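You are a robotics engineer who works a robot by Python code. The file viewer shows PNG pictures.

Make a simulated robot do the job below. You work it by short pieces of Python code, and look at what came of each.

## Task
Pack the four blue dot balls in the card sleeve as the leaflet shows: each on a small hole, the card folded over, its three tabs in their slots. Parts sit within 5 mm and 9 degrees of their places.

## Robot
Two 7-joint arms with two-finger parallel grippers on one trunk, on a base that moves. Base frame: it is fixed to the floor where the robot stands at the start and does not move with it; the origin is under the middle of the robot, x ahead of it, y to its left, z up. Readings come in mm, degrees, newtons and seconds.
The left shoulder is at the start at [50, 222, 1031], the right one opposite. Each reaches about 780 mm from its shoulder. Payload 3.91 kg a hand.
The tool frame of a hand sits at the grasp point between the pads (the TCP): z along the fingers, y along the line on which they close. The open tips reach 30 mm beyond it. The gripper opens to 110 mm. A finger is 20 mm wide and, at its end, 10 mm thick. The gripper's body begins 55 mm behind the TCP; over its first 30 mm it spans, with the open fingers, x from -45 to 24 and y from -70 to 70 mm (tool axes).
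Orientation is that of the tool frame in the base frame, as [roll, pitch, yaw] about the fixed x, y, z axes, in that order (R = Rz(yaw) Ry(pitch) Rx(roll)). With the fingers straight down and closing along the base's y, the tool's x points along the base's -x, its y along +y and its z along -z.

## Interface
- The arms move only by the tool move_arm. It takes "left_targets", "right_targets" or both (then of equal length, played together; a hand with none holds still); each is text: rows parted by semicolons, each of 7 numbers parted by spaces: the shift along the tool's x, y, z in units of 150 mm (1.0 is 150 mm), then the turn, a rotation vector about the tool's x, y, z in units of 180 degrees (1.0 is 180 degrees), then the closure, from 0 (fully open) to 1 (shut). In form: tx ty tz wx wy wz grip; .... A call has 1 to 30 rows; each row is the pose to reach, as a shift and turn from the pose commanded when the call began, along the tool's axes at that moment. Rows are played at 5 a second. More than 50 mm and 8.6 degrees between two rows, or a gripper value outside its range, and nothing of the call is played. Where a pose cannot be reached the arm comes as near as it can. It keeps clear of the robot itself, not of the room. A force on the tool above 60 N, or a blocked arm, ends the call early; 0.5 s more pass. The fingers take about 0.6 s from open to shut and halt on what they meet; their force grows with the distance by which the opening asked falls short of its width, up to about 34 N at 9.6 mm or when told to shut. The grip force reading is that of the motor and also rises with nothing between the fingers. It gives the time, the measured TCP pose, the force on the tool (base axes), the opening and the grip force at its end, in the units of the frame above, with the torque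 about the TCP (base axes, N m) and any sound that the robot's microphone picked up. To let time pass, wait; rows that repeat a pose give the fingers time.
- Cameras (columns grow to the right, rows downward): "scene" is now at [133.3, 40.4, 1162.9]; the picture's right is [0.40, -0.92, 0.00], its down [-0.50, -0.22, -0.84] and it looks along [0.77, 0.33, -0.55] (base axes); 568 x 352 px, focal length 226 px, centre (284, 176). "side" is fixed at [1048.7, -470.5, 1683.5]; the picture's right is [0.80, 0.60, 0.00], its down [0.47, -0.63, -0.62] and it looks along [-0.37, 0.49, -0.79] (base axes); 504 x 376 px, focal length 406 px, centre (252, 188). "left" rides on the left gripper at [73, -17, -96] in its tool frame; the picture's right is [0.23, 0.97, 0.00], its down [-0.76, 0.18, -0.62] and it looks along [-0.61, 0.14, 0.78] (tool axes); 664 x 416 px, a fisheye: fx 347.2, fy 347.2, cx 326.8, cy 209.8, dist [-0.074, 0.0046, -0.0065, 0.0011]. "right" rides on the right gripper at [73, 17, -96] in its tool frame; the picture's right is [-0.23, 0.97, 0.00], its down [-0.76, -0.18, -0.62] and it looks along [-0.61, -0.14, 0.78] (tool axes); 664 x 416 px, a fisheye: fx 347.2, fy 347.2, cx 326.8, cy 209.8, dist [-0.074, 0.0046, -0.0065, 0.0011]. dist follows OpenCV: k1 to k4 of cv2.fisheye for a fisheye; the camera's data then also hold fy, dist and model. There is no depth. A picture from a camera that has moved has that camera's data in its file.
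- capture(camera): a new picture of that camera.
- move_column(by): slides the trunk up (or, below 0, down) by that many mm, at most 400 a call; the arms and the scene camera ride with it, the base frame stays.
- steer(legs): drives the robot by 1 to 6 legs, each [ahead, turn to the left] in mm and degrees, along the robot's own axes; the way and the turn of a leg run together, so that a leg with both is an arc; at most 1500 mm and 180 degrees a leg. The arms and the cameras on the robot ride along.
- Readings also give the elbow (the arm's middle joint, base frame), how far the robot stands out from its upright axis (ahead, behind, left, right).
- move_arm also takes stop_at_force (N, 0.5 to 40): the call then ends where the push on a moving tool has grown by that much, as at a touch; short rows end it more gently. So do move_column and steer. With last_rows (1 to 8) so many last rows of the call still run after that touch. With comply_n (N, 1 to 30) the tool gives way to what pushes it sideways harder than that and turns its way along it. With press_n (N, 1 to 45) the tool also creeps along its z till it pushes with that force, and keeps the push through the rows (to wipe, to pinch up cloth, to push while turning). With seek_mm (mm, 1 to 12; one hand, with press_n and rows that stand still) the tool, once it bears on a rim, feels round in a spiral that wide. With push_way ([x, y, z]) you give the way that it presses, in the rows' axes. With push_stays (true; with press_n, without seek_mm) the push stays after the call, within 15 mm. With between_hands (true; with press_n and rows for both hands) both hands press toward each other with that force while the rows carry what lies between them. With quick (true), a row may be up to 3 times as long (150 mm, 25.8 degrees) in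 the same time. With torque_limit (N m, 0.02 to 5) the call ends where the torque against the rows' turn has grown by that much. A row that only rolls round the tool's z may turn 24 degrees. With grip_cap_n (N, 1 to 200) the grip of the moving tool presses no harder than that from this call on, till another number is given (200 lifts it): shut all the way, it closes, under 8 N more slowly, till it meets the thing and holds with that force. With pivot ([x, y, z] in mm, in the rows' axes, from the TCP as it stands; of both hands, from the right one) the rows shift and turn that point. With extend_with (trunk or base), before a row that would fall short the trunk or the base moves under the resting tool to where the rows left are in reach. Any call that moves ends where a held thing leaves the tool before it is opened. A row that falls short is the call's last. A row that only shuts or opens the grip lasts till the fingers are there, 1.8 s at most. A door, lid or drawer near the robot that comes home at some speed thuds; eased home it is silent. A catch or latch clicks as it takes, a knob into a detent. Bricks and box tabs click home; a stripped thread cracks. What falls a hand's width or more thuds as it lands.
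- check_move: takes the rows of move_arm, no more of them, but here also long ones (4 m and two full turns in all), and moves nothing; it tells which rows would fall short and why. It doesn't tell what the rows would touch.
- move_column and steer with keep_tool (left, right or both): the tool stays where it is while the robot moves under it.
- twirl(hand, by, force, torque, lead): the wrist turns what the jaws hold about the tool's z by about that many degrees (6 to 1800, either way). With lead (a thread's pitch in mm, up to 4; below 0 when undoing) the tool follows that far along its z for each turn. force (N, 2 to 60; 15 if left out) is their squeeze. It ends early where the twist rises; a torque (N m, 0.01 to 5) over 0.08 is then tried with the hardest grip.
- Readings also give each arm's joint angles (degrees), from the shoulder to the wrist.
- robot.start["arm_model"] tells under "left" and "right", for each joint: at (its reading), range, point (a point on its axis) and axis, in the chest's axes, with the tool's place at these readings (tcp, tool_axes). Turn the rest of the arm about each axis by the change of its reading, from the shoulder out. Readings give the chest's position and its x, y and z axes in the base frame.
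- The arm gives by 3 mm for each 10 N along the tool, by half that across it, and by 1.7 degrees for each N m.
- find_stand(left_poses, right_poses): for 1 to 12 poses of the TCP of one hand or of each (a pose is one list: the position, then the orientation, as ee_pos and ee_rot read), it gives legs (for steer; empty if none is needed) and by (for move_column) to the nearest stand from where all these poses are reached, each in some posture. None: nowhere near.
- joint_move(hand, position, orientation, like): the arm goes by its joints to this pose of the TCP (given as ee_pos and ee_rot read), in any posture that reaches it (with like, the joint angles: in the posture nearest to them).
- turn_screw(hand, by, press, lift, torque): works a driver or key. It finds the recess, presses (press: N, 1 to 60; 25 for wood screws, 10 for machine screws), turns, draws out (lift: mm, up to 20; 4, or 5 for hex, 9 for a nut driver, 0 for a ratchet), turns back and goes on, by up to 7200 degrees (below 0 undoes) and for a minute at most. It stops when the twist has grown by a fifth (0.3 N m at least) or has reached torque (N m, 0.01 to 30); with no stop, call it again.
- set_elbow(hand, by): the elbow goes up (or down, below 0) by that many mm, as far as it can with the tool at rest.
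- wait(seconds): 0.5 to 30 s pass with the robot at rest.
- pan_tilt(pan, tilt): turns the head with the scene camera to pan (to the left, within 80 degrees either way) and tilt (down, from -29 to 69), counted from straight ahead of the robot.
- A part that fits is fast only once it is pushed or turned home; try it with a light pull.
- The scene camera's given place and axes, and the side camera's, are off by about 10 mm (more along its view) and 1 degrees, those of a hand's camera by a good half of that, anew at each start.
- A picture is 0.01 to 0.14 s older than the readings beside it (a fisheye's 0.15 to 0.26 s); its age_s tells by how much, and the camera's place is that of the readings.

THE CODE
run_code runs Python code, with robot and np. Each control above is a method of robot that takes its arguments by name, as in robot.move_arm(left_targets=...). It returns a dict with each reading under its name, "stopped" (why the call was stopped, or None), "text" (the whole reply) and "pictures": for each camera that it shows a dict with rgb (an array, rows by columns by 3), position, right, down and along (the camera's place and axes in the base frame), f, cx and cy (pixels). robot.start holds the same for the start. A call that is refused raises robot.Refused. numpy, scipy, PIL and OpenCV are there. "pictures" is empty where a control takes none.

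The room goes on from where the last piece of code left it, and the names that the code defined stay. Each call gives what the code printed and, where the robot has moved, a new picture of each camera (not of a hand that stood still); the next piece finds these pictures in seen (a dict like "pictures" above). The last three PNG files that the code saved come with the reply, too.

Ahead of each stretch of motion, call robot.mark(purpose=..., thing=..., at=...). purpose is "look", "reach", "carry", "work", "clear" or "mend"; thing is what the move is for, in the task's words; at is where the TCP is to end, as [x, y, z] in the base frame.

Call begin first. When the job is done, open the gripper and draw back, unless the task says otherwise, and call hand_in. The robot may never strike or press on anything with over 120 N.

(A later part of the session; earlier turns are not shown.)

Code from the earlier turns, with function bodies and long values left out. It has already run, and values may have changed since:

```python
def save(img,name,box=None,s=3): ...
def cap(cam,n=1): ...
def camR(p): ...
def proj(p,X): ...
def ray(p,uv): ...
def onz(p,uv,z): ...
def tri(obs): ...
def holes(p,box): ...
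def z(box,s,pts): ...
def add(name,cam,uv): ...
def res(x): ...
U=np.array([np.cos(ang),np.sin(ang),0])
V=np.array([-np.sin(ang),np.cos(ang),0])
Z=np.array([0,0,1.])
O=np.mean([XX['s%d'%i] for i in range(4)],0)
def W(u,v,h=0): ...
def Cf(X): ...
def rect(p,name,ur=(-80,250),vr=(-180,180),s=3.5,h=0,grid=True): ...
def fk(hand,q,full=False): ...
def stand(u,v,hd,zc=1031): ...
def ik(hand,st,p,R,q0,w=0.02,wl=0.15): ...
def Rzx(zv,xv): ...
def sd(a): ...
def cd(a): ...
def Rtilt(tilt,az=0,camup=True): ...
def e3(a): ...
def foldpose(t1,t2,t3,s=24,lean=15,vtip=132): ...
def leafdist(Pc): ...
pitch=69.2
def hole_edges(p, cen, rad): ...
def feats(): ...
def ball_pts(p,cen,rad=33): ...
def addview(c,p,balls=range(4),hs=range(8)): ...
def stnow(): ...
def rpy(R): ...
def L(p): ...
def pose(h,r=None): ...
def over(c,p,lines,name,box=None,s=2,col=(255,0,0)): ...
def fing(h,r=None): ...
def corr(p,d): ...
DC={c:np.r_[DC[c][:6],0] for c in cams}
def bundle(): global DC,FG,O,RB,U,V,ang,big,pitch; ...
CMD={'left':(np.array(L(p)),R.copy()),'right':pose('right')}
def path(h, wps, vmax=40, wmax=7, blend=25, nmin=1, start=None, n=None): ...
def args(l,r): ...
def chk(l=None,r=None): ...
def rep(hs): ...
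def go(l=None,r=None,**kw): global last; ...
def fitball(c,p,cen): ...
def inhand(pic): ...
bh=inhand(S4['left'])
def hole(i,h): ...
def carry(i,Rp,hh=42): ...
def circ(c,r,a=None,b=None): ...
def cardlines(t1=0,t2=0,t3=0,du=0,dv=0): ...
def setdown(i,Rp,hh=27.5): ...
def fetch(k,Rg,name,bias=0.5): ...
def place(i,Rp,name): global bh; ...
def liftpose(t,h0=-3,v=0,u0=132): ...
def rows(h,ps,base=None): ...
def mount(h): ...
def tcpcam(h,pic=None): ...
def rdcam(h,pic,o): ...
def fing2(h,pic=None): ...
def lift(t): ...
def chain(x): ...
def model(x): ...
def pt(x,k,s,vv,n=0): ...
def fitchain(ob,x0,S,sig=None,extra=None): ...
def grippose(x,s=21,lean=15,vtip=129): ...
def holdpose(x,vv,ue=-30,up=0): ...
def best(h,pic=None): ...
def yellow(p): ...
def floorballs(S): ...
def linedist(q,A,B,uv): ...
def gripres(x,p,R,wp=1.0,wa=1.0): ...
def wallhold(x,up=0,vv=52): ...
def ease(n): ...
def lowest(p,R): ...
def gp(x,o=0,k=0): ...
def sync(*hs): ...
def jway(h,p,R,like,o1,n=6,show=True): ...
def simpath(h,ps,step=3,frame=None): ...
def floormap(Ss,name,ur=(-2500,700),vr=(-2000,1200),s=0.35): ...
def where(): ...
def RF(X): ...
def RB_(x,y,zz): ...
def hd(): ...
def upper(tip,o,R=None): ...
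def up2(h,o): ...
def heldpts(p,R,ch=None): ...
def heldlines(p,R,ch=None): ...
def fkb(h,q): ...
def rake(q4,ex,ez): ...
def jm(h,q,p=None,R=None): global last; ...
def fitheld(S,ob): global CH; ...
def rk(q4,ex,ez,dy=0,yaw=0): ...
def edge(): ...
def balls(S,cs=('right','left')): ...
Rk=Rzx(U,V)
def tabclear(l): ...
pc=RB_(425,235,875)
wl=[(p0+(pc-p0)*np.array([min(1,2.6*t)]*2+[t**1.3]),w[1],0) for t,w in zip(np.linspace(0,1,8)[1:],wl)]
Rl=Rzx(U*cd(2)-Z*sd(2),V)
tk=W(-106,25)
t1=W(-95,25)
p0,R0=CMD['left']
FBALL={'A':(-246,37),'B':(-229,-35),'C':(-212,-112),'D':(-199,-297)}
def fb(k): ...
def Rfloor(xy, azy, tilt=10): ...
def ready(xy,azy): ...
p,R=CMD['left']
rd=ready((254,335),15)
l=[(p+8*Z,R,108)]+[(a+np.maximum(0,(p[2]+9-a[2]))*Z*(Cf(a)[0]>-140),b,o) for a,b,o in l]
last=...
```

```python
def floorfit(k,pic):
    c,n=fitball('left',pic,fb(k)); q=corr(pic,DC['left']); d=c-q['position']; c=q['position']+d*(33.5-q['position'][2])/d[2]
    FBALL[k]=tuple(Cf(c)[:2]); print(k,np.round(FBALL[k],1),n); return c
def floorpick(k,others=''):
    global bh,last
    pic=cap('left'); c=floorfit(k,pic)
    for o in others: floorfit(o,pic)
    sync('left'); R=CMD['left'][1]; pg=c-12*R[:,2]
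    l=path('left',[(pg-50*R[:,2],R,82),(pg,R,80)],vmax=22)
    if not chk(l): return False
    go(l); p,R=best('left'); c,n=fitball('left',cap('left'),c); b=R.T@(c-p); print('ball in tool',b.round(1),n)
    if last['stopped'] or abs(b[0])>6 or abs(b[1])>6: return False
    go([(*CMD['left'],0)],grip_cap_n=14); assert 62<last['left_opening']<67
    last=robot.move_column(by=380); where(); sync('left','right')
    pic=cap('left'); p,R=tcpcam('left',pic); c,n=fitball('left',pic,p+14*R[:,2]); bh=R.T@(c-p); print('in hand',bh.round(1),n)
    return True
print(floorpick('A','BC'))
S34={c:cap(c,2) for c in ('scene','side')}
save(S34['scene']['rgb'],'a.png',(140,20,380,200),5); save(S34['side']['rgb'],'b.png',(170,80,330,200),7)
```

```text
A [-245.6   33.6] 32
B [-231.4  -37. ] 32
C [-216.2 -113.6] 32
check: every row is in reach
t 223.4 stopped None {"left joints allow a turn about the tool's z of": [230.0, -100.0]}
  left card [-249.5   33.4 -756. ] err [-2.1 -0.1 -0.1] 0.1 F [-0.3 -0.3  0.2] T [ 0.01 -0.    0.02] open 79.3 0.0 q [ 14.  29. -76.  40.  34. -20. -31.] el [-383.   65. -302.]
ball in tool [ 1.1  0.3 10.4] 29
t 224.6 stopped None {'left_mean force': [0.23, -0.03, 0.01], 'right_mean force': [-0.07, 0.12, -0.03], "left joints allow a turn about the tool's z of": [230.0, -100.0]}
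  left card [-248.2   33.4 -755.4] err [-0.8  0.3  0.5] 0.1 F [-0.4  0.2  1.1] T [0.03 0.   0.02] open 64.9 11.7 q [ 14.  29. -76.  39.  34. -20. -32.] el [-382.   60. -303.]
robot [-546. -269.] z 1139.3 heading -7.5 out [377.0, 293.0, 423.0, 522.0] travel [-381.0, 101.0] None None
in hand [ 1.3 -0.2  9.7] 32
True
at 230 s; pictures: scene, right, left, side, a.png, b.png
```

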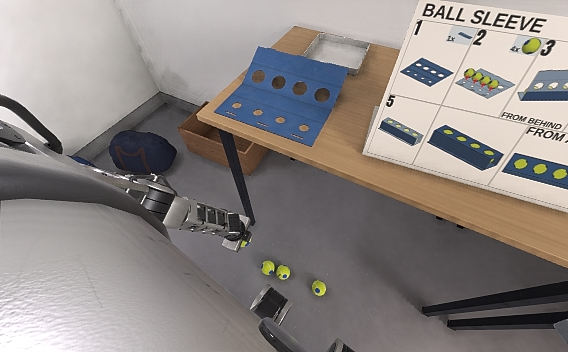

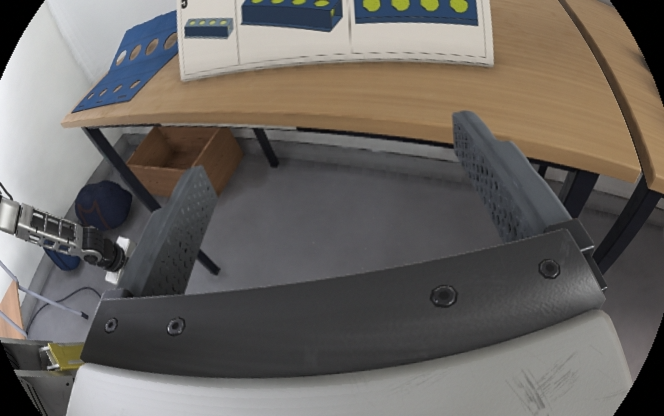

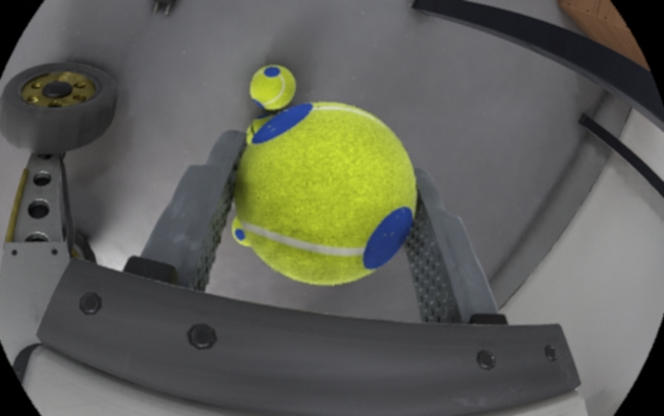

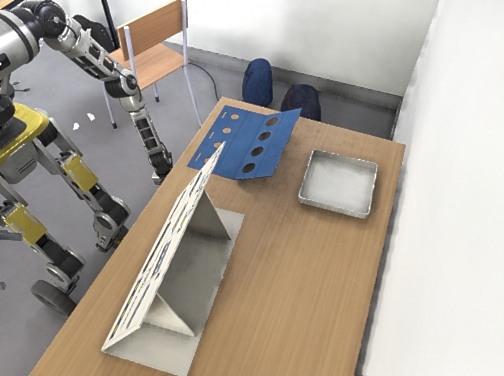

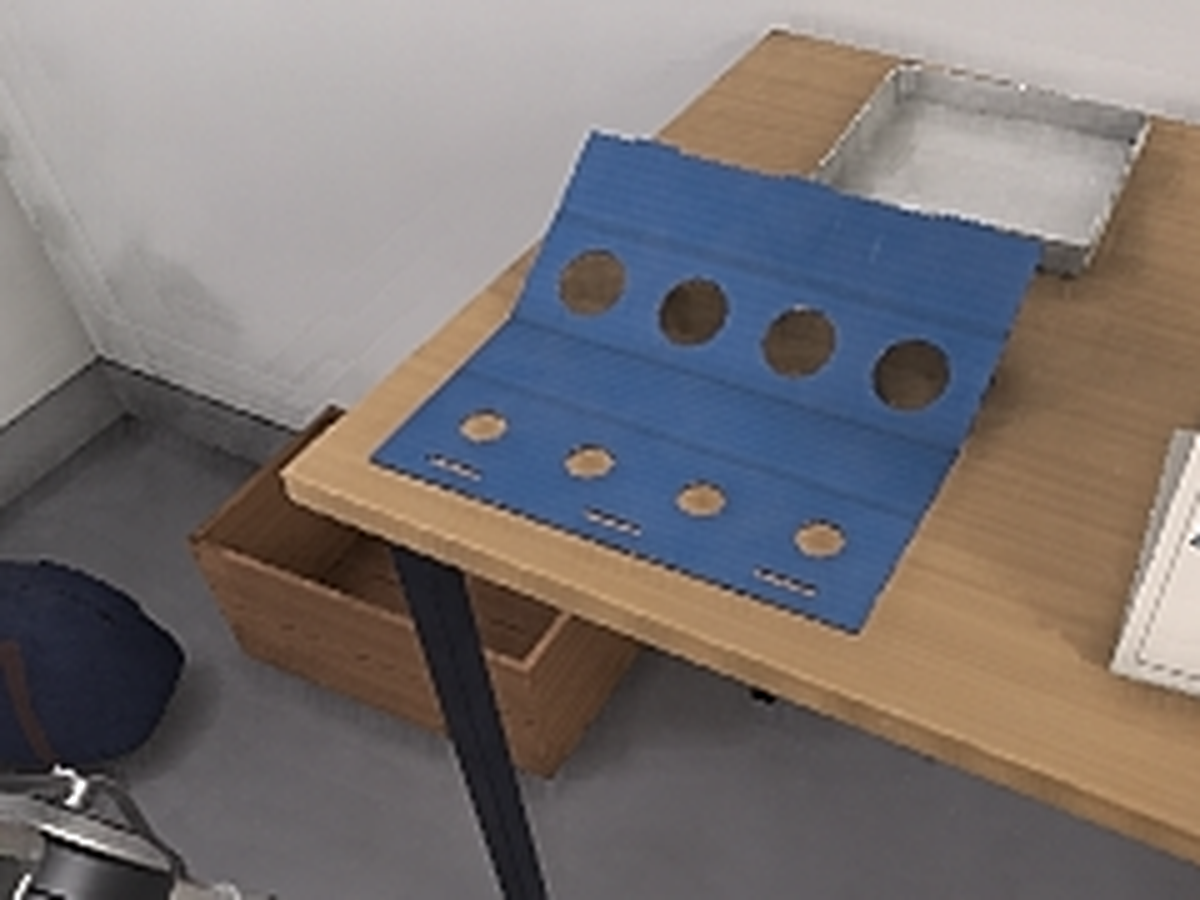

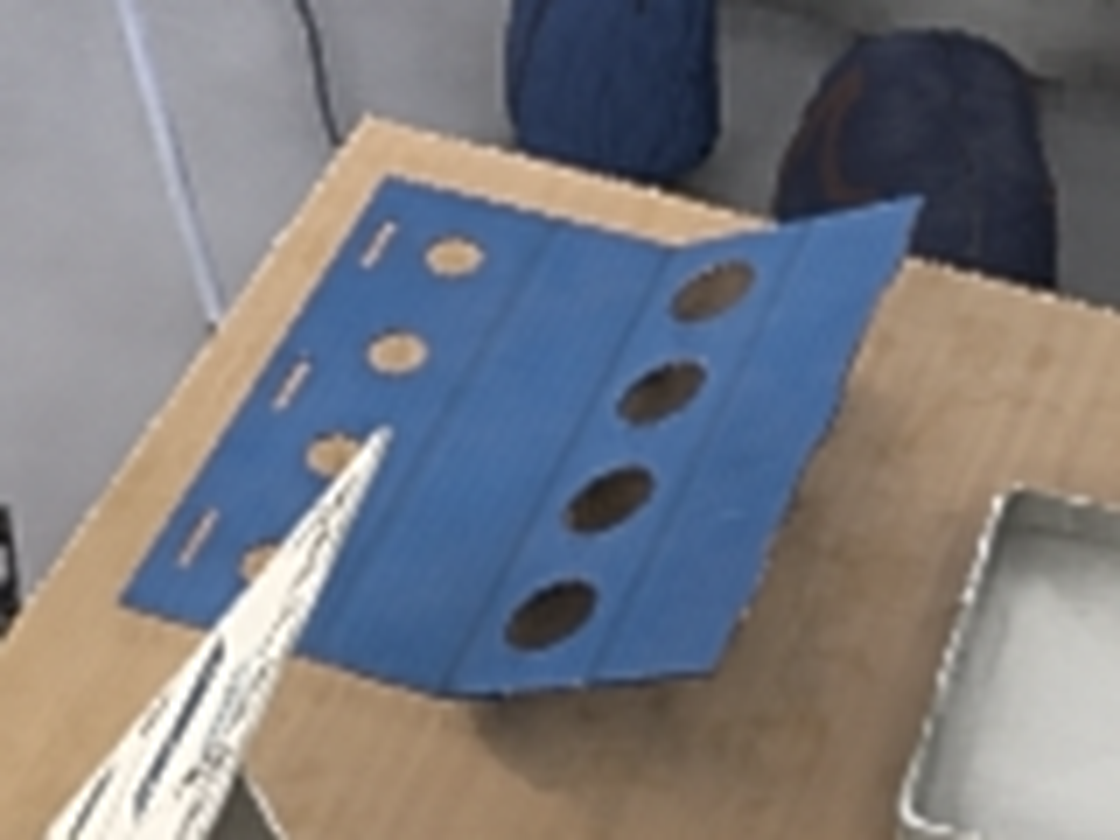

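```python
ob=[('scene',a,np.array(uv)) for a,uv in zip([(0,0,146),(0,0,-146),(3,58,146),(3,58,-146),(2,36,103.7),(2,36,-103.7),(0,52,103.7),(0,52,34.6),(0,52,-34.6),(0,52,-103.7)],z((140,20),5,[(370,459),(860,634),(591,131),(1045,241),(592,284),(912,375),(483,426),(590,461),(701,498),(820,537)]))]
ob+=[('side',a,np.array(uv)) for a,uv in zip([(0,0,146),(0,0,-146),(3,58,146),(3,58,-146),(2,36,103.7),(2,36,-103.7),(0,52,103.7),(0,52,34.6)],z((170,80),7,[(387,175),(118,602),(924,195),(717,671),(713,292),(552,615),(455,256),(397,353)]))]
xr=fitchain(ob,[-14,24,1,0,0,32,0],S34,sig=[50,50,50,0.3,1,50,3])
def holeX(i,h): p=pt(xr,0,52,(1.5-i)*pitch); p[2]=802.5+h; return p
Rp=Rzx(sd(6)*U-cd(6)*Z,V)
def carryup(i,name):
    sync('left'); p0,R0=CMD['left']; b=np.array([bh[0],0,bh[2]]); c0=Cf(p0); tgt=holeX(i,42)-Rp@b; vm=max(c0[1],Cf(tgt)[1])+40
    l=path('left',[(W(-215,vm,-60),Rp,0),(W(-190,vm,125),Rp,0),(tgt+85*Z,Rp,0),(tgt,Rp,0)],vmax=44,wmax=8)
    print(len(l)); simpath('left',l,4)
    if chk(l):
        robot.mark(purpose="mend",thing=name+" fallen ball, back to its small hole",at=L(tgt-11*Z))
        go(l); return not last['stopped']
if carryup(0,'first'):
    pic=cap('left'); over('left',pic,model(xr)+[circ(holeX(i,0),13) for i in range(4)],'a.png',None,2)
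```

```text
fit [-15.5  28.3   1.2  -0.   -0.2  29.8  -0.1] res [-0.2  0.1 -0.4 -0.4  0.3 -0.3  0.1  0.3  0.2 -0.2 -0.1 -0.1  0.3  0.1  0.1  0.2  0.2  0.2  0.1  0.3 -0.4 -0.1 -0.3  0.1  0.3  0.   0.1 -0.3  0.2 -0.1  0.4
  0.  -0.3 -0.1 -0.1 -0.2 -0.   0.1  0.  -0.1 -0.2 -0.  -0. ]
20
 tcp [-247.   39. -365.] cam [-287.  103. -270.] wr [-276.   27. -178.] el [-382.   79.   86.] [ 14.  33. -76.  45.  33. -22. -30.] 0.0
 tcp [-231.  104. -213.] cam [-265.  173. -118.] wr [-256.   99.  -25.] el [-389.  202.  209.] [ 17.  67. -75.  89.  43. -34. -34.] 0.0
 tcp [-214.  168.  -52.] cam [-241.  241.   41.] wr [-234.  168.  137.] el [-423.  240.  342.] [ 23.  94. -69. 107.  73. -40. -60.] 0.0
 tcp [-184.  169.  113.] cam [-211.  242.  206.] wr [-204.  169.  302.] el [-464.  235.  409.] [ 34. 108. -53. 115.  94. -62. -71.] 0.0
 tcp [-32. 134. 130.] cam [-59. 207. 223.] wr [-52. 134. 319.] el [-330.  206.  292.] [ 60.  71. -54.  86.  78. -90. -72.] 0.0
 tcp [-19. 131.  53.] cam [-46. 204. 147.] wr [-39. 131. 242.] el [-319.  194.  267.] [ 54.  66. -57.  79.  75. -80. -73.] 0.0
check: every row is in reach
t 234.7 stopped None {"left joints allow a turn about the tool's z of": [100.0, -320.0]}
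  left card [-18.2 129.3  54.8] err [ 1.  -1.1  1.8] 0.2 F [-1.3  0.4 -0.6] T [-0.01  0.    0.01] open 64.9 11.7 q [ 45.  63. -43.  79.  69. -86. -74.] el [-321.  187.  242.]
at 235 s; pictures: scene, left, side, a.png
```

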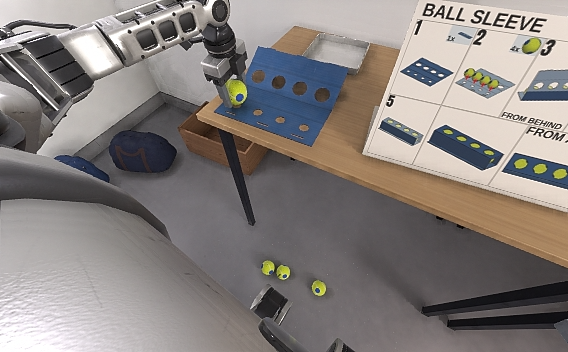

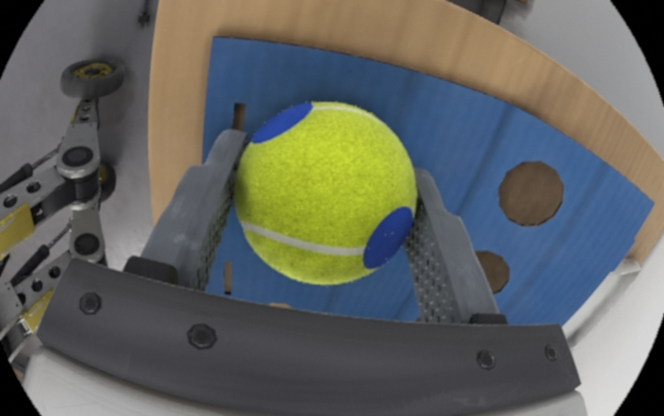

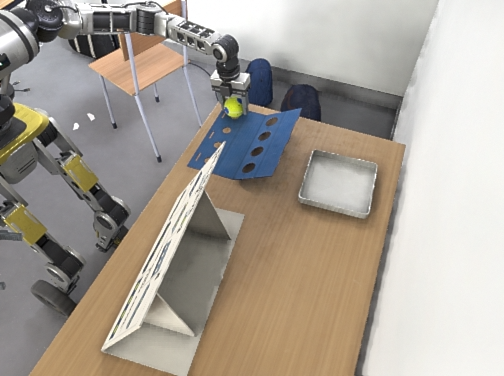

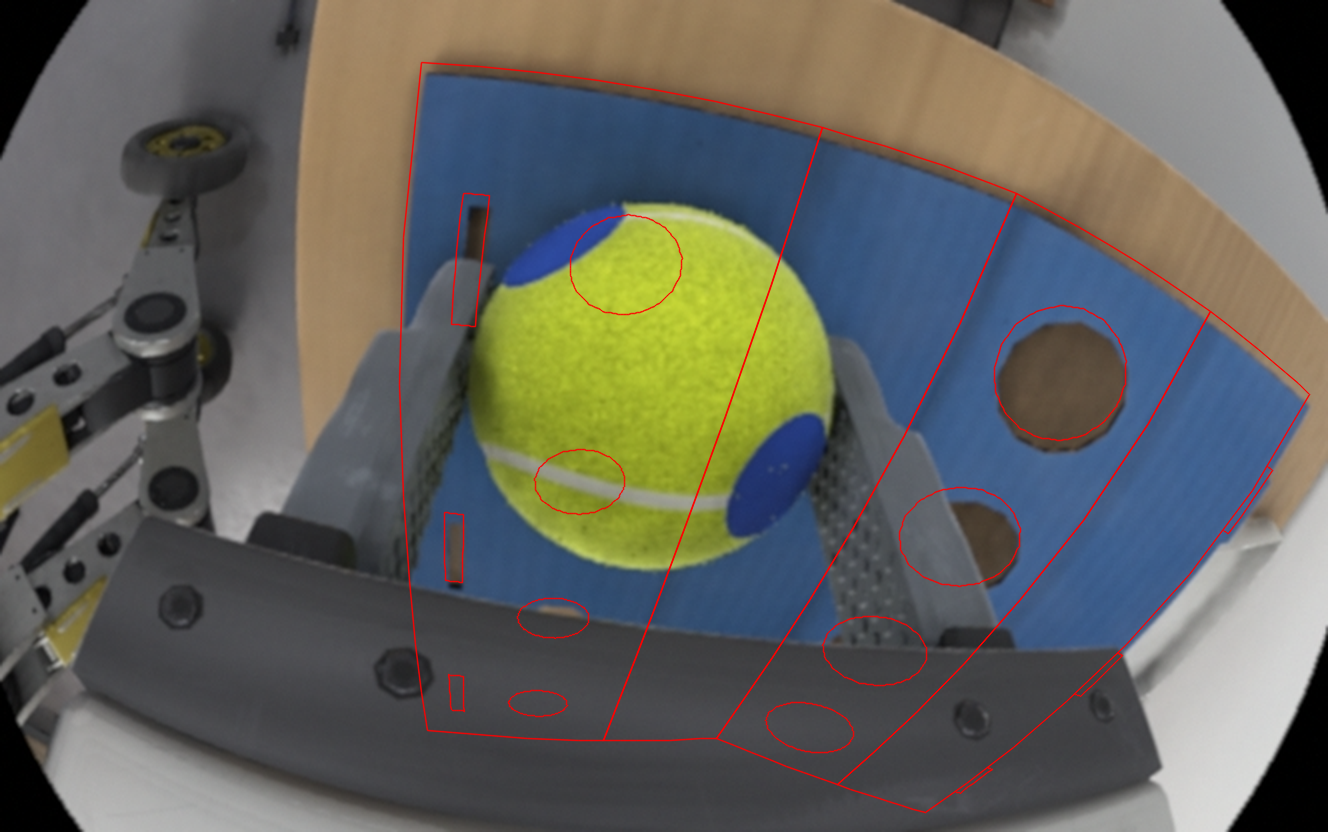

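```python
pc_,Rc_=tcpcam('left',pic); pb_,_=best('left'); d=Cf(pb_)-Cf(pc_); print(d.round(1))
xr[0]+=0.5+d[0]*0.7; xr[1]+=-2.7+d[1]*0.7; print(xr.round(1))
def seat(i):
    sync('left'); b=np.array([bh[0],0,bh[2]]); p0=CMD['left'][0]; p1=holeX(i,28.5)-Rp@b
    go([(np.r_[p1[:2],p0[2]+(p1[2]-p0[2])*t],Rp,0) for t in (0.3,0.52,0.7,0.82,0.92,1)],stop_at_force=2.5)
    p,R=best('left'); c=p+R@b; print('ball at',(c-holeX(i,0)).round(1))
    if c[2]>802.5+35: return False
    go([(*CMD['left'],82)])
    pic=cap('left'); p,R=tcpcam('left',pic); c,n=fitball('left',pic,p+R@bh); print('moved in hand by',(R.T@(c-p)-bh).round(1)); return True
def godown(k,name,azw=8):
    global last
    sync('left'); p0,R0=CMD['left']; b=RF(fb(k)); r=np.hypot(b[0],b[1]); y=322; x=np.sqrt(r*r-y*y)
    turn=np.degrees(np.arctan2(b[1],b[0])-np.arctan2(y,x)); rd=ready((x,y),azw-hd()-turn); print('spot',round(x),'turn',round(turn,1))
    vm=max(Cf(p0)[1],Cf(rd[0])[1])+20
    l=path('left',[(p0+85*Z,R0,82),(W(-190,vm,120),R0,82),(W(-225,vm,-60),R0,82),rd],vmax=44,wmax=8); simpath('left',l,5)
    if not chk(l): return False
    robot.mark(purpose="mend",thing=name+" fallen ball",at=L(fb(k)+14*Z))
    go(l); assert not last['stopped']
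    last=robot.steer(legs=[[0,float(turn)]]); where(); print(RF(fb(k)).round())
    last=robot.move_column(by=max(-400,last['trunk travel left (down, up)'][0]+1)); where(); sync('left','right'); rep(['left'])
    return not last['stopped']
if seat(0): godown('B','second')
```

```text
[-0.5  0.2 -0.2]
[-15.3  25.7   1.2  -0.   -0.2  29.8  -0.1]
t 236.2 stopped stopped in row 5 (left hand): the force on the tool changed by as much as was asked; the commanded pose now lies on the row's line, as far along as the tool got {"left joints allow a turn about the tool's z of": [100.0, -320.0], 'stopped in row 5 (left hand)': "the force on the tool changed by as much as was asked; the commanded pose now lies on the row's line, as far along as the tool got"}
  left card [-19.6 129.8  45.3] err [-1.4  1.4  5.8] 0.2 F [-0.1 -0.3  0.1] T [-0.01 -0.01 -0.01] open 64.9 12.1 q [ 44.  63. -43.  79.  69. -84. -75.] el [-322.  186.  244.]
ball at [-0.5  0.9 33.7]
t 236.8 stopped None {'left_mean force': [0.09, -0.06, -0.33], 'right_mean force': [0.06, -0.19, 0.11], "left joints allow a turn about the tool's z of": [100.0, -320.0]}
  left card [-21.  130.2  45. ] err [-1.5 -0.1 -0.3] 0.0 F [ 0.6  0.4 -0.2] T [0.03 0.   0.02] open 81.7 0.1 q [ 43.  63. -43.  79.  69. -84. -75.] el [-323.  184.  241.]
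moved in hand by [0.7 0.9 0.1]
spot 221 turn -11.7
 tcp [-21. 130.  56.] cam [-48. 203. 150.] wr [-41. 130. 245.] el [-323.  189.  245.] [ 44.  64. -42.  80.  69. -86. -75.] 0.0
 tcp [-155.  145.  122.] cam [-182.  219.  215.] wr [-175.  146.  311.] el [-441.  241.  368.] [ 44.  99. -54. 113.  90. -73. -66.] 0.0
 tcp [-226.  145.  -56.] cam [-253.  217.   37.] wr [-246.  145.  133.] el [-423.  240.  339.] [ 26.  93. -74. 112.  67. -40. -52.] 0.0
 tcp [-288.   38. -232.] cam [-339.   99. -140.] wr [-317.   28.  -45.] el [-420.  188.  172.] [  3.  60. -67.  97.  19. -44.  -4.] 0.0
 tcp [-302.   14. -270.] cam [-358.   71. -178.] wr [-332.    1.  -83.] el [-429.  162.  137.] [  1.  51. -67.  89.  13. -44.   2.] 0.0
check: every row is in reach
t 241.5 stopped None {"left joints allow a turn about the tool's z of": [230.0, -240.0]}
  left card [-301.8   15.  -268.8] err [-0.1  1.1  1.2] 0.2 F [0.3 0.6 0.4] T [-0.01  0.01  0.02] open 81.7 0.1 q [  3.  52. -70.  89.  13. -44.   4.] el [-423.  166.  136.]
robot [-546. -269.] z 1139.8 heading -19.2 out [377.0, 293.0, 513.0, 521.0] travel [-382.0, 101.0] None None
[221. 322.  33.]
robot [-547. -269.] z 757.3 heading -19.2 out [377.0, 293.0, 514.0, 522.0] travel [-1.0, 482.0] None None
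t 248.0 stopped None {}
  left card [-248.   -41.8 -648.1] err [-0.   0.7  0.7] 0.1 F [ 0.6 -0.4 -1.1] T [0.   0.01 0.  ] open 81.7 0.2 q [  3.  52. -70.  90.  13. -44.   4.] el [-338.  129. -240.]
at 248 s; pictures: scene, right, left, side
```

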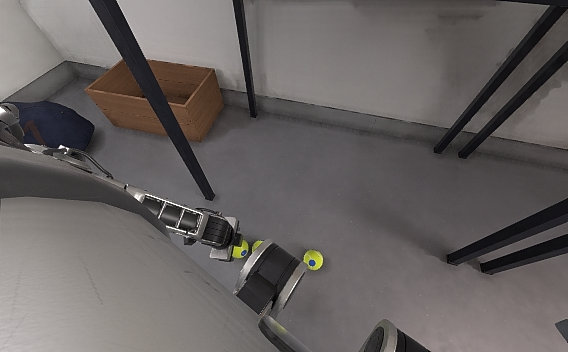

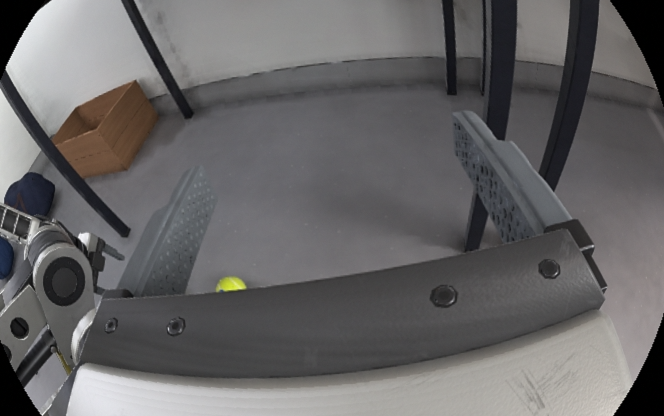

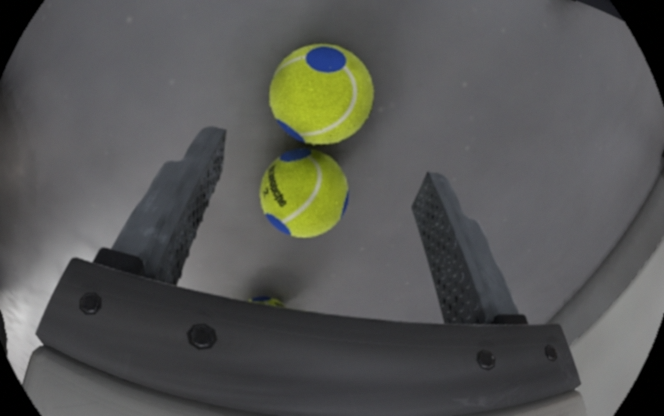

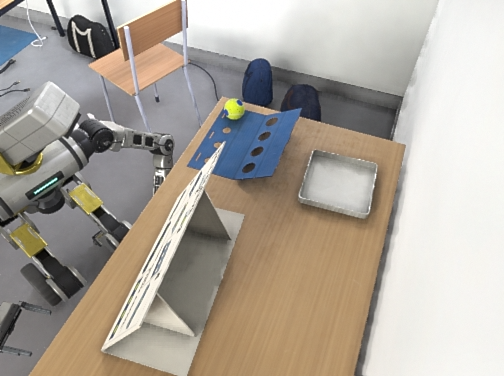

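```python
def carryup(i,name):
    sync('left'); p0,R0=CMD['left']; b=np.array([bh[0],0,bh[2]]); tgt=holeX(i,42)-Rp@b; vm=max(Cf(tgt)[1]+30,Cf(RB_(50,222,0))[1]+200)
    l=path('left',[(W(-215,vm,-60),Rp,0),(W(-190,vm,125),Rp,0),(tgt+88*Z,Rp,0),(tgt,Rp,0)],vmax=42,wmax=8)
    print(len(l)); simpath('left',l,4)
    if chk(l):
        robot.mark(purpose="mend",thing=name+" fallen ball, back to its small hole",at=L(tgt-11*Z))
        go(l); return not last['stopped']
if floorpick('B','C') and carryup(1,'second'): seat(1)
```

```text
B [-229.8  -38.3] 33
C [-214.5 -115.8] 32
check: every row is in reach
t 250.6 stopped None {"left joints allow a turn about the tool's z of": [210.0, -60.0]}
  left card [-232.7  -37.1 -757.7] err [-1.3  1.2 -1.8] 0.1 F [ 0.2 -0.5  0.6] T [ 0.02  0.01 -0.02] open 81.7 0.0 q [  8.  31. -73.  47.  18. -23.  -5.] el [-341.   41. -303.]
ball in tool [ 0.8 -0.4  8.2] 20
t 252.0 stopped None {'left_mean force': [-0.12, -0.13, 0.51], 'right_mean force': [-0.16, -0.17, -0.18], "left joints allow a turn about the tool's z of": [210.0, -60.0]}
  left card [-232.6  -37.1 -757.6] err [-1.2  1.3 -1.7] 0.1 F [-0.4 -0.5 -0.1] T [-0.02  0.02  0.01] open 64.5 12.4 q [  8.  31. -73.  47.  18. -23.  -5.] el [-341.   41. -303.]
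robot [-547. -269.] z 1139.2 heading -19.2 out [377.0, 293.0, 422.0, 521.0] travel [-381.0, 102.0] None None
in hand [1.1 0.2 8.1] 29
22
 tcp [-232.  -34. -369.] cam [-275.   33. -277.] wr [-265.  -40. -182.] el [-337.   50.   82.] [  8.  33. -74.  51.  18. -24.  -4.] 0.0
 tcp [-224.   36. -232.] cam [-260.  106. -139.] wr [-251.   33.  -44.] el [-318.  167.  203.] [  7.  66. -75.  92.  25. -33.  -5.] 0.0
 tcp [-216.  110.  -87.] cam [-245.  183.    6.] wr [-238.  110.  101.] el [-325.  204.  360.] [  6.  98. -71. 113.  48. -25. -23.] 0.0
 tcp [-197.  124.   71.] cam [-224.  197.  164.] wr [-217.  124.  260.] el [-392.  184.  481.] [ 23. 124. -70. 126.  92. -34. -61.] 0.0
 tcp [-89.  86. 133.] cam [-116.  159.  227.] wr [-109.   86.  322.] el [-352.  197.  434.] [ 20. 111. -40. 113.  99. -61. -60.] 0.0
 tcp [-17.  59.  63.] cam [-44. 132. 157.] wr [-37.  59. 252.] el [-291.  187.  299.] [ 31.  82. -41.  96.  79. -76. -59.] 0.0
 tcp [-17.  59.  51.] cam [-44. 132. 145.] wr [-37.  59. 240.] el [-290.  186.  295.] [ 30.  81. -41.  95.  78. -75. -59.] 0.0
check: every row is in reach
t 262.1 stopped None {"left joints allow a turn about the tool's z of": [110.0, -270.0]}
  left card [-17.5  58.7  50.8] err [-0.4 -0.7 -0.6] 0.2 F [-0.4 -0.1  0.3] T [-0.   -0.01 -0.02] open 64.5 12.5 q [-41. 115.   4.  96. 105. -45. -59.] el [-243.  147.  420.]
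t 263.6 stopped stopped in row 5 (left hand): the force on the tool changed by as much as was asked; the commanded pose now lies on the row's line, as far along as the tool got {"left joints allow a turn about the tool's z of": [110.0, -270.0], 'stopped in row 5 (left hand)': "the force on the tool changed by as much as was asked; the commanded pose now lies on the row's line, as far along as the tool got"}
  left card [-15.8  61.   42.9] err [0.6 2.  5. ] 0.3 F [-0.4  0.4  0.1] T [-0.03  0.03  0.  ] open 64.5 13.1 q [-43. 114.   5.  95. 105. -44. -60.] el [-241.  149.  414.]
ball at [ 1.   1.6 33.6]
t 264.2 stopped None {'left_mean force': [0.1, 0.16, 0.2], 'right_mean force': [0.08, 0.39, 0.01], "left joints allow a turn about the tool's z of": [110.0, -270.0]}
  left card [-15.8  61.   42.8] err [ 0.   0.  -0.1] 0.0 F [-0.2 -0.6 -0.1] T [ 0.02 -0.03 -0.03] open 81.4 0.1 q [-43. 114.   5.  95. 105. -44. -60.] el [-241.  149.  414.]
moved in hand by [ 2.  -2.7 -0.1]
at 264 s; pictures: scene, right, left, side
```

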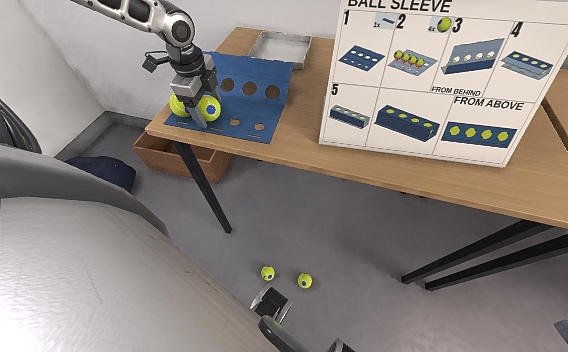

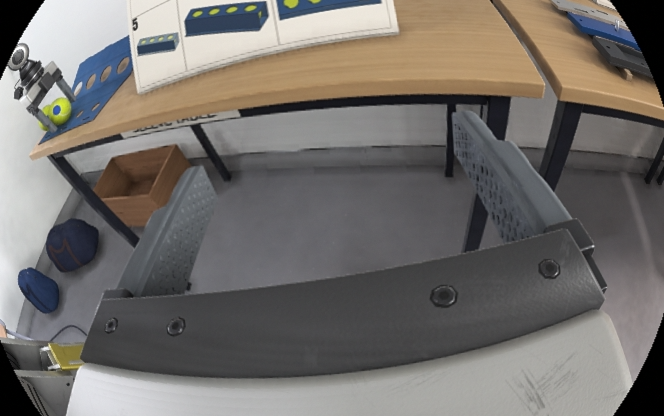

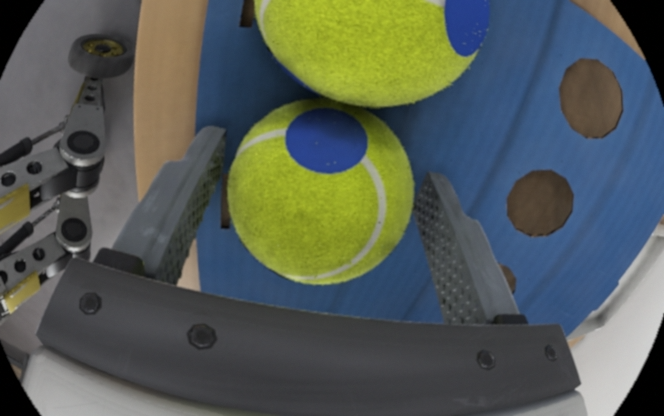

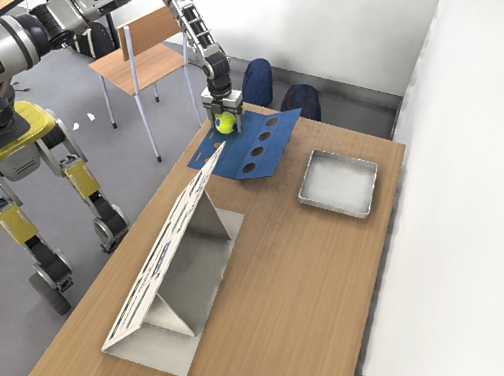

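```python
xr[0]=-16.0; xr[1]=27.3
if godown('C','third',azw=-5): print(floorpick('C','D'))
```

```text
spot 174 turn -17.7
 tcp [-16.  61.  55.] cam [-43. 134. 148.] wr [-36.  61. 244.] el [-248.  150.  418.] [-40. 114.   4.  95. 106. -46. -60.] 0.0
 tcp [-146.   76.  122.] cam [-173.  149.  215.] wr [-167.   77.  311.] el [-358.  157.  512.] [  9. 128. -44. 126. 106. -39. -59.] 0.0
 tcp [-223.   79.  -46.] cam [-250.  152.   47.] wr [-243.   79.  143.] el [-331.  202.  389.] [  9. 103. -70. 124.  48. -31. -20.] 0.0
 tcp [-282.   -6. -231.] cam [-326.   58. -138.] wr [-311.  -15.  -44.] el [-347.  165.  180.] [ -4.  62. -67. 101.  10. -45.  11.] 0.0
 tcp [-295.  -26. -270.] cam [-343.   36. -177.] wr [-326.  -37.  -83.] el [-361.  140.  142.] [ -5.  53. -67.  92.   5. -45.  13.] 0.0
check: every row is in reach
t 268.3 stopped None {"left joints allow a turn about the tool's z of": [240.0, -240.0]}
  left card [-294.8  -25.9 -272.3] err [ 0.   0.5 -2. ] 0.1 F [-0.  -0.1 -0.7] T [0.02 0.04 0.  ] open 81.4 0.1 q [ -1.  53. -73.  92.   5. -45.  18.] el [-350.  140.  143.]
robot [-547. -269.] z 1138.9 heading -36.8 out [377.0, 293.0, 518.0, 522.0] travel [-381.0, 102.0] None None
[175. 322.  33.]
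robot [-547. -268.] z 1044.5 heading -36.8 out [377.0, 293.0, 518.0, 522.0] travel [-287.0, 195.0] None None
t 271.5 stopped None {'left hand out of reach, approached as far as the arm can': "row 1 (row 1: the arm would meet the robot's body; short by 287.0 mm and 0.0 degrees)"}
  left card [-233.6 -112.1 -364.2] err [-1.   0.1  0.4] 0.1 F [-0.4 -0.3  0.6] T [ 0.    0.01 -0.01] open 81.4 0.0 q [ -1.  54. -73.  92.   5. -45.  18.] el [-236.   61.   48.]
C [-213.  -114.6] 36
D [-198.4 -296. ] 38
check: left hand would fall short: row 2, 3, 4, 5, 6, 7, 8, 9, 10, 11, 12, 13, 14, 15, 16, 17, 18, 19, 20, 21 (row 2: the arm would meet the robot's body; short by 16.0 mm and 0.0 degrees; no clear posture reaches the last pose from here; with extend_with the robot looks for a place from which the rows are in reach)
False
at 271 s; pictures: scene, right, left, side
```

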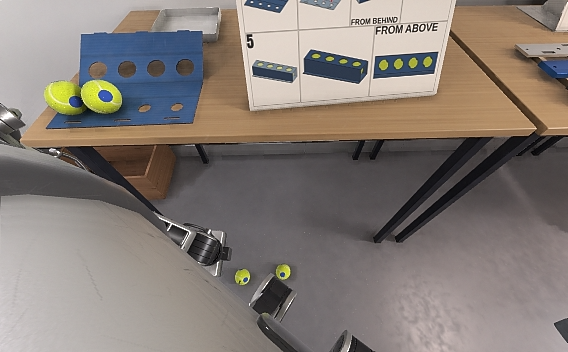

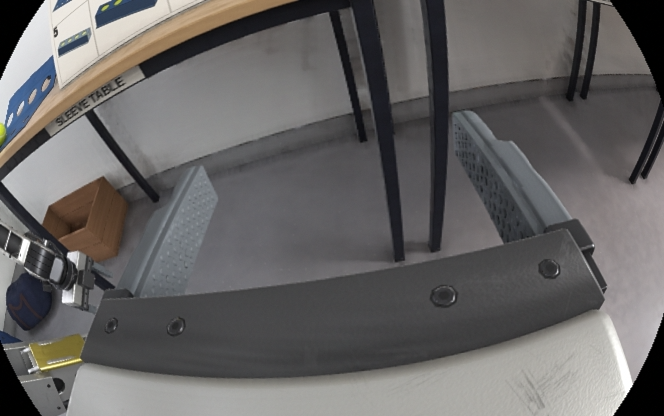

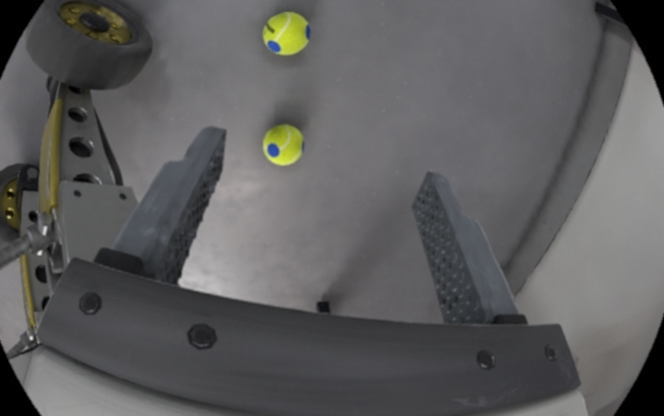

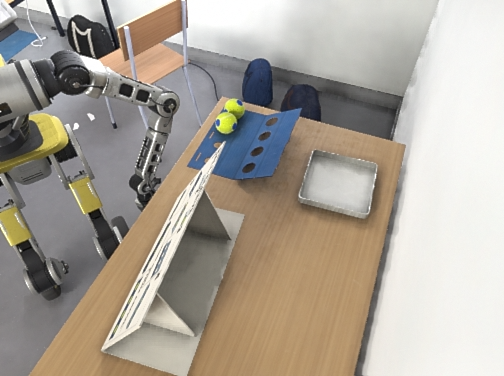

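```python
def coldown():
    global last
    last=robot.move_column(by=max(-400,last['trunk travel left (down, up)'][0]+1)); where(); sync('left','right'); rep(['left'])
    return last['chest position'][2]<765
sync('left'); l=path('left',[ready((135,350),12)],n=4)
if chk(l):
    go(l); last=robot.steer(legs=[[0,-7.5]]); where(); print(RF(fb('C')).round())
    if coldown(): print(floorpick('C'))
```

```text
check: every row is in reach
t 272.7 stopped None {"left joints allow a turn about the tool's z of": [220.0, -270.0]}
  left card [-248.2  -66.6 -365.9] err [-0.1  0.7 -1.2] 0.2 F [ 0.2  1.5 -0.5] T [-0.04 -0.05  0.  ] open 81.4 0.1 q [ -1.  57. -80.  92.   2. -43.   4.] el [-229.   68.   65.]
robot [-547. -268.] z 1044.5 heading -44.4 out [377.0, 293.0, 526.0, 522.0] travel [-287.0, 196.0] None None
[131. 344.  33.]
robot [-547. -269.] z 875.9 heading -44.4 out [377.0, 293.0, 526.0, 522.0] travel [-118.0, 364.0] None None
t 276.4 stopped None {'left hand out of reach, approached as far as the arm can': "row 1 (row 1: the arm would meet the robot's body; short by 118.0 mm and 0.0 degrees)"}
  left card [-223.5 -108.3 -533.3] err [0.1 0.  0.4] 0.1 F [ 0.7 -0.4  0.3] T [-0.01  0.   -0.01] open 81.4 0.0 q [ -1.  57. -80.  92.   2. -43.   4.] el [-190.   24. -103.]
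at 276 s; pictures: scene, right, left, side
```

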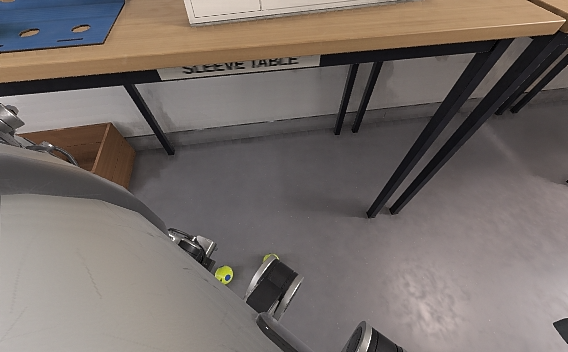

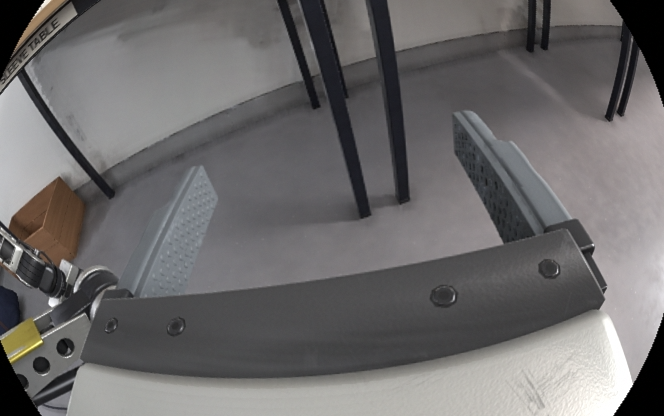

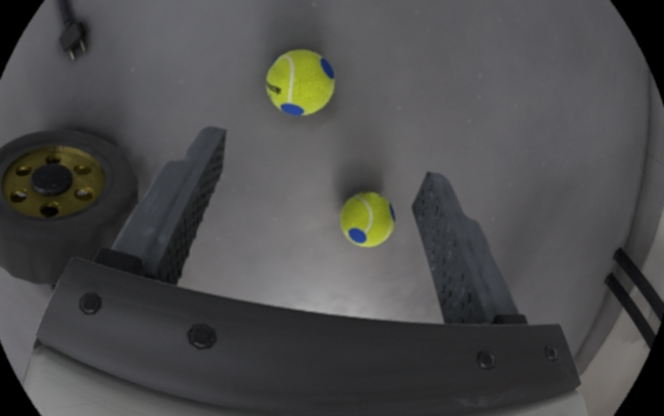

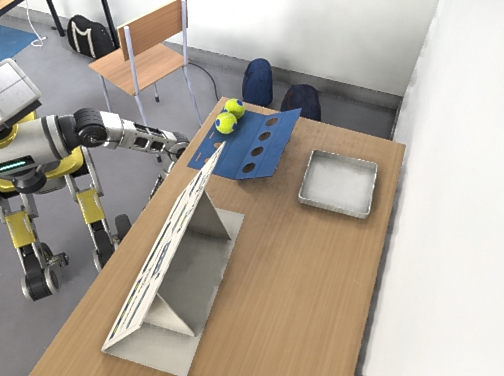

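```python
last=robot.steer(legs=[[-105,0]]); where(); sync('left','right'); b=RF(fb('C')); print(b.round())
l=path('left',[ready(b[:2],18)],n=5)
if chk(l):
    go(l)
    if coldown(): print(floorpick('C'))
```

```text
robot [-623. -193.] z 877.0 heading -44.3 out [377.0, 293.0, 526.0, 522.0] travel [-119.0, 363.0] None None
[239. 343.  33.]
check: every row is in reach
t 279.0 stopped None {"left joints allow a turn about the tool's z of": [210.0, -80.0]}
  left card [-232.2 -108.7 -531.2] err [-1.3  1.6  1. ] 0.4 F [0.8 0.5 0.6] T [0.01 0.02 0.01] open 81.4 0.0 q [ 10.  54. -77.  86.  18. -40.  -5.] el [-249.   63. -112.]
robot [-624. -192.] z 759.3 heading -44.3 out [377.0, 293.0, 516.0, 523.0] travel [-1.0, 481.0] None None
t 281.0 stopped None {}
  left card [-232.9 -108.3 -649.6] err [-0.3  1.1  0.4] 0.1 F [-0.2 -0.9 -0.1] T [0.   0.   0.02] open 81.4 0.1 q [ 10.  54. -78.  86.  18. -40.  -4.] el [-244.   67. -230.]
C [-214.1 -116.5] 35
check: every row is in reach
t 283.0 stopped None {"left joints allow a turn about the tool's z of": [230.0, -110.0]}
  left card [-214.1 -115.  -756.5] err [ 1.7  1.6 -0.6] 0.1 F [ 0.3 -0.3 -0.1] T [0.03 0.01 0.02] open 81.4 0.1 q [ 14.  31. -83.  42.  29. -19. -17.] el [-289.  -20. -297.]
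ball in tool [ 0.4 -1.1 11.2] 40
t 284.3 stopped None {'left_mean force': [0.05, 0.28, -0.02], 'right_mean force': [0.03, 0.11, -0.08], "left joints allow a turn about the tool's z of": [230.0, -110.0]}
  left card [-215.  -114.4 -756.8] err [ 0.6  2.  -0.9] 0.1 F [ 0.2  0.  -0.1] T [-0.01 -0.01  0.02] open 64.3 12.8 q [ 14.  31. -82.  42.  28. -19. -17.] el [-288.  -18. -297.]
robot [-624. -193.] z 1139.2 heading -44.3 out [377.0, 293.0, 423.0, 521.0] travel [-381.0, 101.0] None None
in hand [ 0.4  0.5 11.3] 41
True
at 289 s; pictures: scene, right, left, side
```

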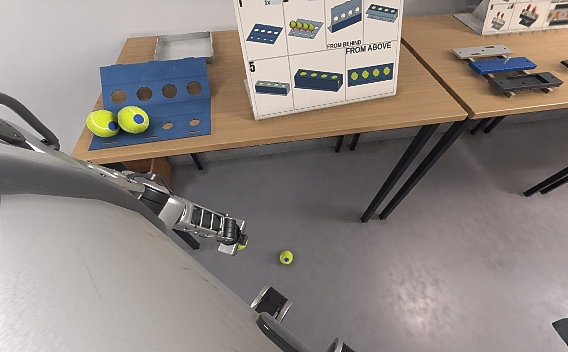

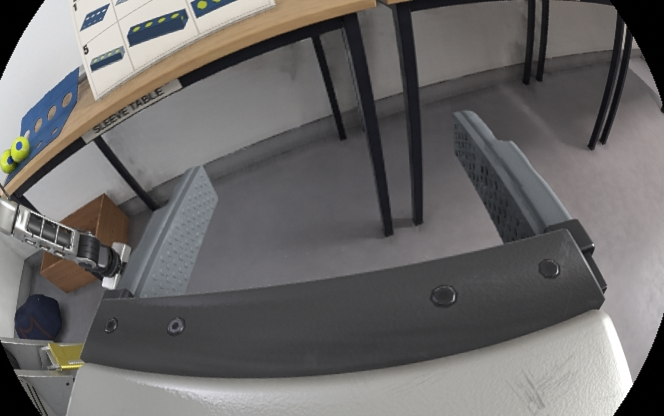

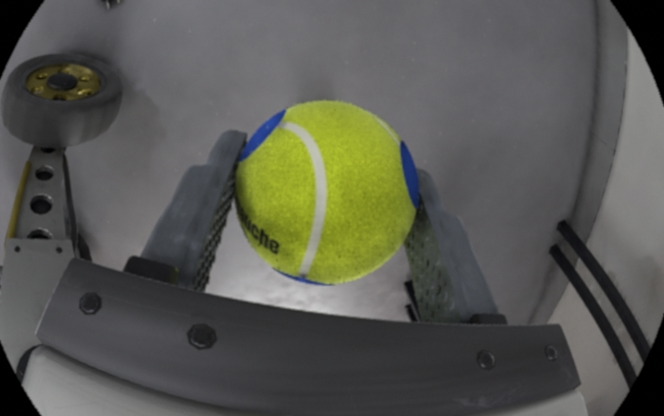

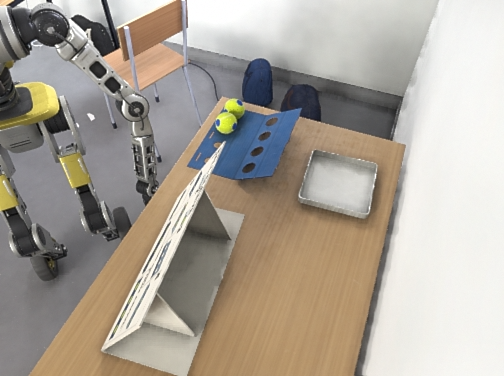

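```python
where()
i=2
sync('left'); p0,R0=CMD['left']; b=np.array([bh[0],0,bh[2]]); tgt=holeX(i,42)-Rp@b; vm=max(Cf(tgt)[1]+30,Cf(RB_(50,222,0))[1]+200)
print(Cf(p0),Cf(tgt),vm,Cf(RB_(50,222,0)), RF(tgt), (np.array([U,V,Z])@Rp).round(2))
l=path('left',[(W(-215,vm,-60),Rp,0),(W(-190,vm,125),Rp,0),(tgt+88*Z,Rp,0),(tgt,Rp,0)],vmax=42,wmax=8)
print(len(l)); simpath('left',l,4); chk(l)
save(cap('scene')['rgb'],'s.png') if False else None
```

```text
robot [-624. -193.] z 1139.2 heading -44.3 out [377.0, 293.0, 423.0, 521.0] travel [-381.0, 101.0] None None
[-213.51880893 -116.52599902 -377.50320414] [-16.42549465  -7.65282292  54.54140565] 130.78598556615012 [-433.38530849  -69.21401443 -801.16023025] [305.23394363 557.41475669 855.7016359 ] [[-0.    0.99  0.1 ]
 [ 1.    0.   -0.  ]
 [-0.    0.1  -0.99]]
24
 tcp [-214. -110. -369.] cam [-213.  -33. -274.] wr [-245. -103. -181.] el [-283.   -6.   88.] [ 14.  34. -81.  47.  27. -21. -15.] 0.0
 tcp [-214.  -15. -247.] cam [-225.   62. -153.] wr [-241.  -11.  -59.] el [-241.  113.  201.] [  2.  66. -74.  89.  19. -30.   5.] 0.0
 tcp [-215.   85. -119.] cam [-237.  160.  -25.] wr [-237.   86.   70.] el [-225.  144.  352.] [  5.  97. -88. 111.   5. -19.  35.] 0.0
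 tcp [-203.  131.   27.] cam [-230.  204.  121.] wr [-223.  131.  216.] el [-267.  117.  501.] [  4. 127. -90. 123.   8.  -0.  37.] 0.0
 tcp [-140.   91.  130.] cam [-167.  164.  224.] wr [-160.   91.  319.] el [-327.  107.  554.] [ 14. 142. -74. 122. -49.  27. 102.] 0.1
 tcp [-23.  -3. 130.] cam [-50.  70. 224.] wr [-43.  -3. 319.] el [-243.   85.  508.] [ -4. 128. -40. 103. -54.  41. 121.] 0.0
 tcp [-16.  -8.  55.] cam [-43.  65. 148.] wr [-36.  -8. 244.] el [-205.   78.  462.] [-19. 119. -33.  99. -61.  34. 126.] 0.0
check: every row is in reach
at 289 s; pictures: scene, side
```

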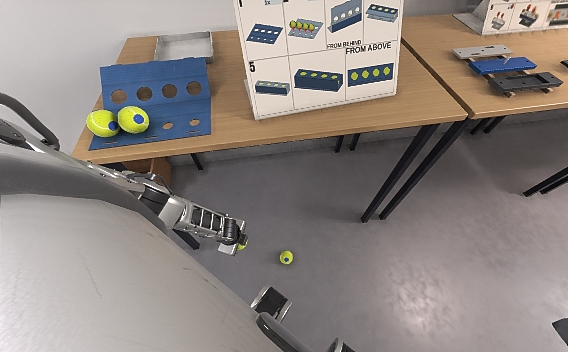

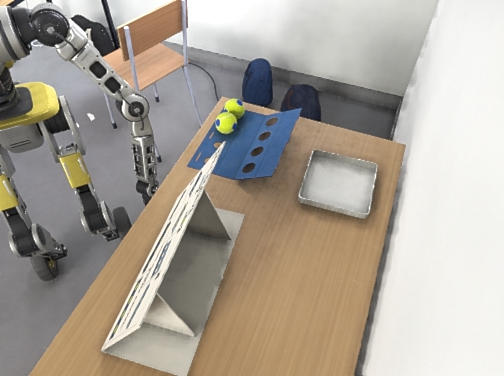

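```python
if carryup(2,'third'): print(seat(2))
```

```text
24
 tcp [-214. -110. -369.] cam [-213.  -33. -274.] wr [-245. -103. -181.] el [-283.   -6.   88.] [ 14.  34. -81.  47.  27. -21. -15.] 0.0
 tcp [-214.  -15. -247.] cam [-225.   62. -153.] wr [-241.  -11.  -59.] el [-241.  113.  201.] [  2.  66. -74.  89.  19. -30.   5.] 0.0
 tcp [-215.   85. -119.] cam [-237.  160.  -25.] wr [-237.   86.   70.] el [-225.  144.  352.] [  5.  97. -88. 111.   5. -19.  35.] 0.0
 tcp [-203.  131.   27.] cam [-230.  204.  121.] wr [-223.  131.  216.] el [-267.  117.  501.] [  4. 127. -90. 123.   8.  -0.  37.] 0.0
 tcp [-140.   91.  130.] cam [-167.  164.  224.] wr [-160.   91.  319.] el [-327.  107.  554.] [ 14. 142. -74. 122. -49.  27. 102.] 0.1
 tcp [-23.  -3. 130.] cam [-50.  70. 224.] wr [-43.  -3. 319.] el [-243.   85.  508.] [ -4. 128. -40. 103. -54.  41. 121.] 0.0
 tcp [-16.  -8.  55.] cam [-43.  65. 148.] wr [-36.  -8. 244.] el [-205.   78.  462.] [-19. 119. -33.  99. -61.  34. 126.] 0.0
check: every row is in reach
t 295.3 stopped None {"left joints allow a turn about the tool's z of": [300.0, -120.0]}
  left card [-18.8  -6.5  57.4] err [-2.6  0.5  2.9] 0.3 F [-0.4  0.4 -0.8] T [0.01 0.01 0.03] open 64.3 12.9 q [-35. 134. -36. 100. -20.  21.  97.] el [-187.    0.  492.]
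t 297.0 stopped stopped in row 6 (left hand): the force on the tool changed by as much as was asked; the commanded pose now lies on the row's line, as far along as the tool got {"left joints allow a turn about the tool's z of": [300.0, -120.0], 'stopped in row 6 (left hand)': "the force on the tool changed by as much as was asked; the commanded pose now lies on the row's line, as far along as the tool got"}
  left card [-17.2  -7.9  43.4] err [-0.7 -0.4  2.4] 0.3 F [0.2 0.7 0.4] T [-0.02  0.03  0.01] open 64.3 13.4 q [-37. 133. -34.  98. -20.  20.  97.] el [-183.    1.  485.]
ball at [ 0.4 -0.7 31. ]
t 298.2 stopped None {'left_mean force': [0.06, 0.02, 0.03], 'right_mean force': [-0.19, -0.01, 0.14], "left joints allow a turn about the tool's z of": [300.0, -120.0]}
  left card [-17.2  -7.9  43.3] err [ 0.   0.  -0.1] 0.0 F [-0.3  0.2  0.1] T [ 0.01  0.01 -0.02] open 81.6 0.0 q [-37. 133. -34.  98. -20.  20.  97.] el [-183.    1.  485.]
moved in hand by [ 0.8 -0.9 -0.6]
True
at 298 s; pictures: scene, left, side
```

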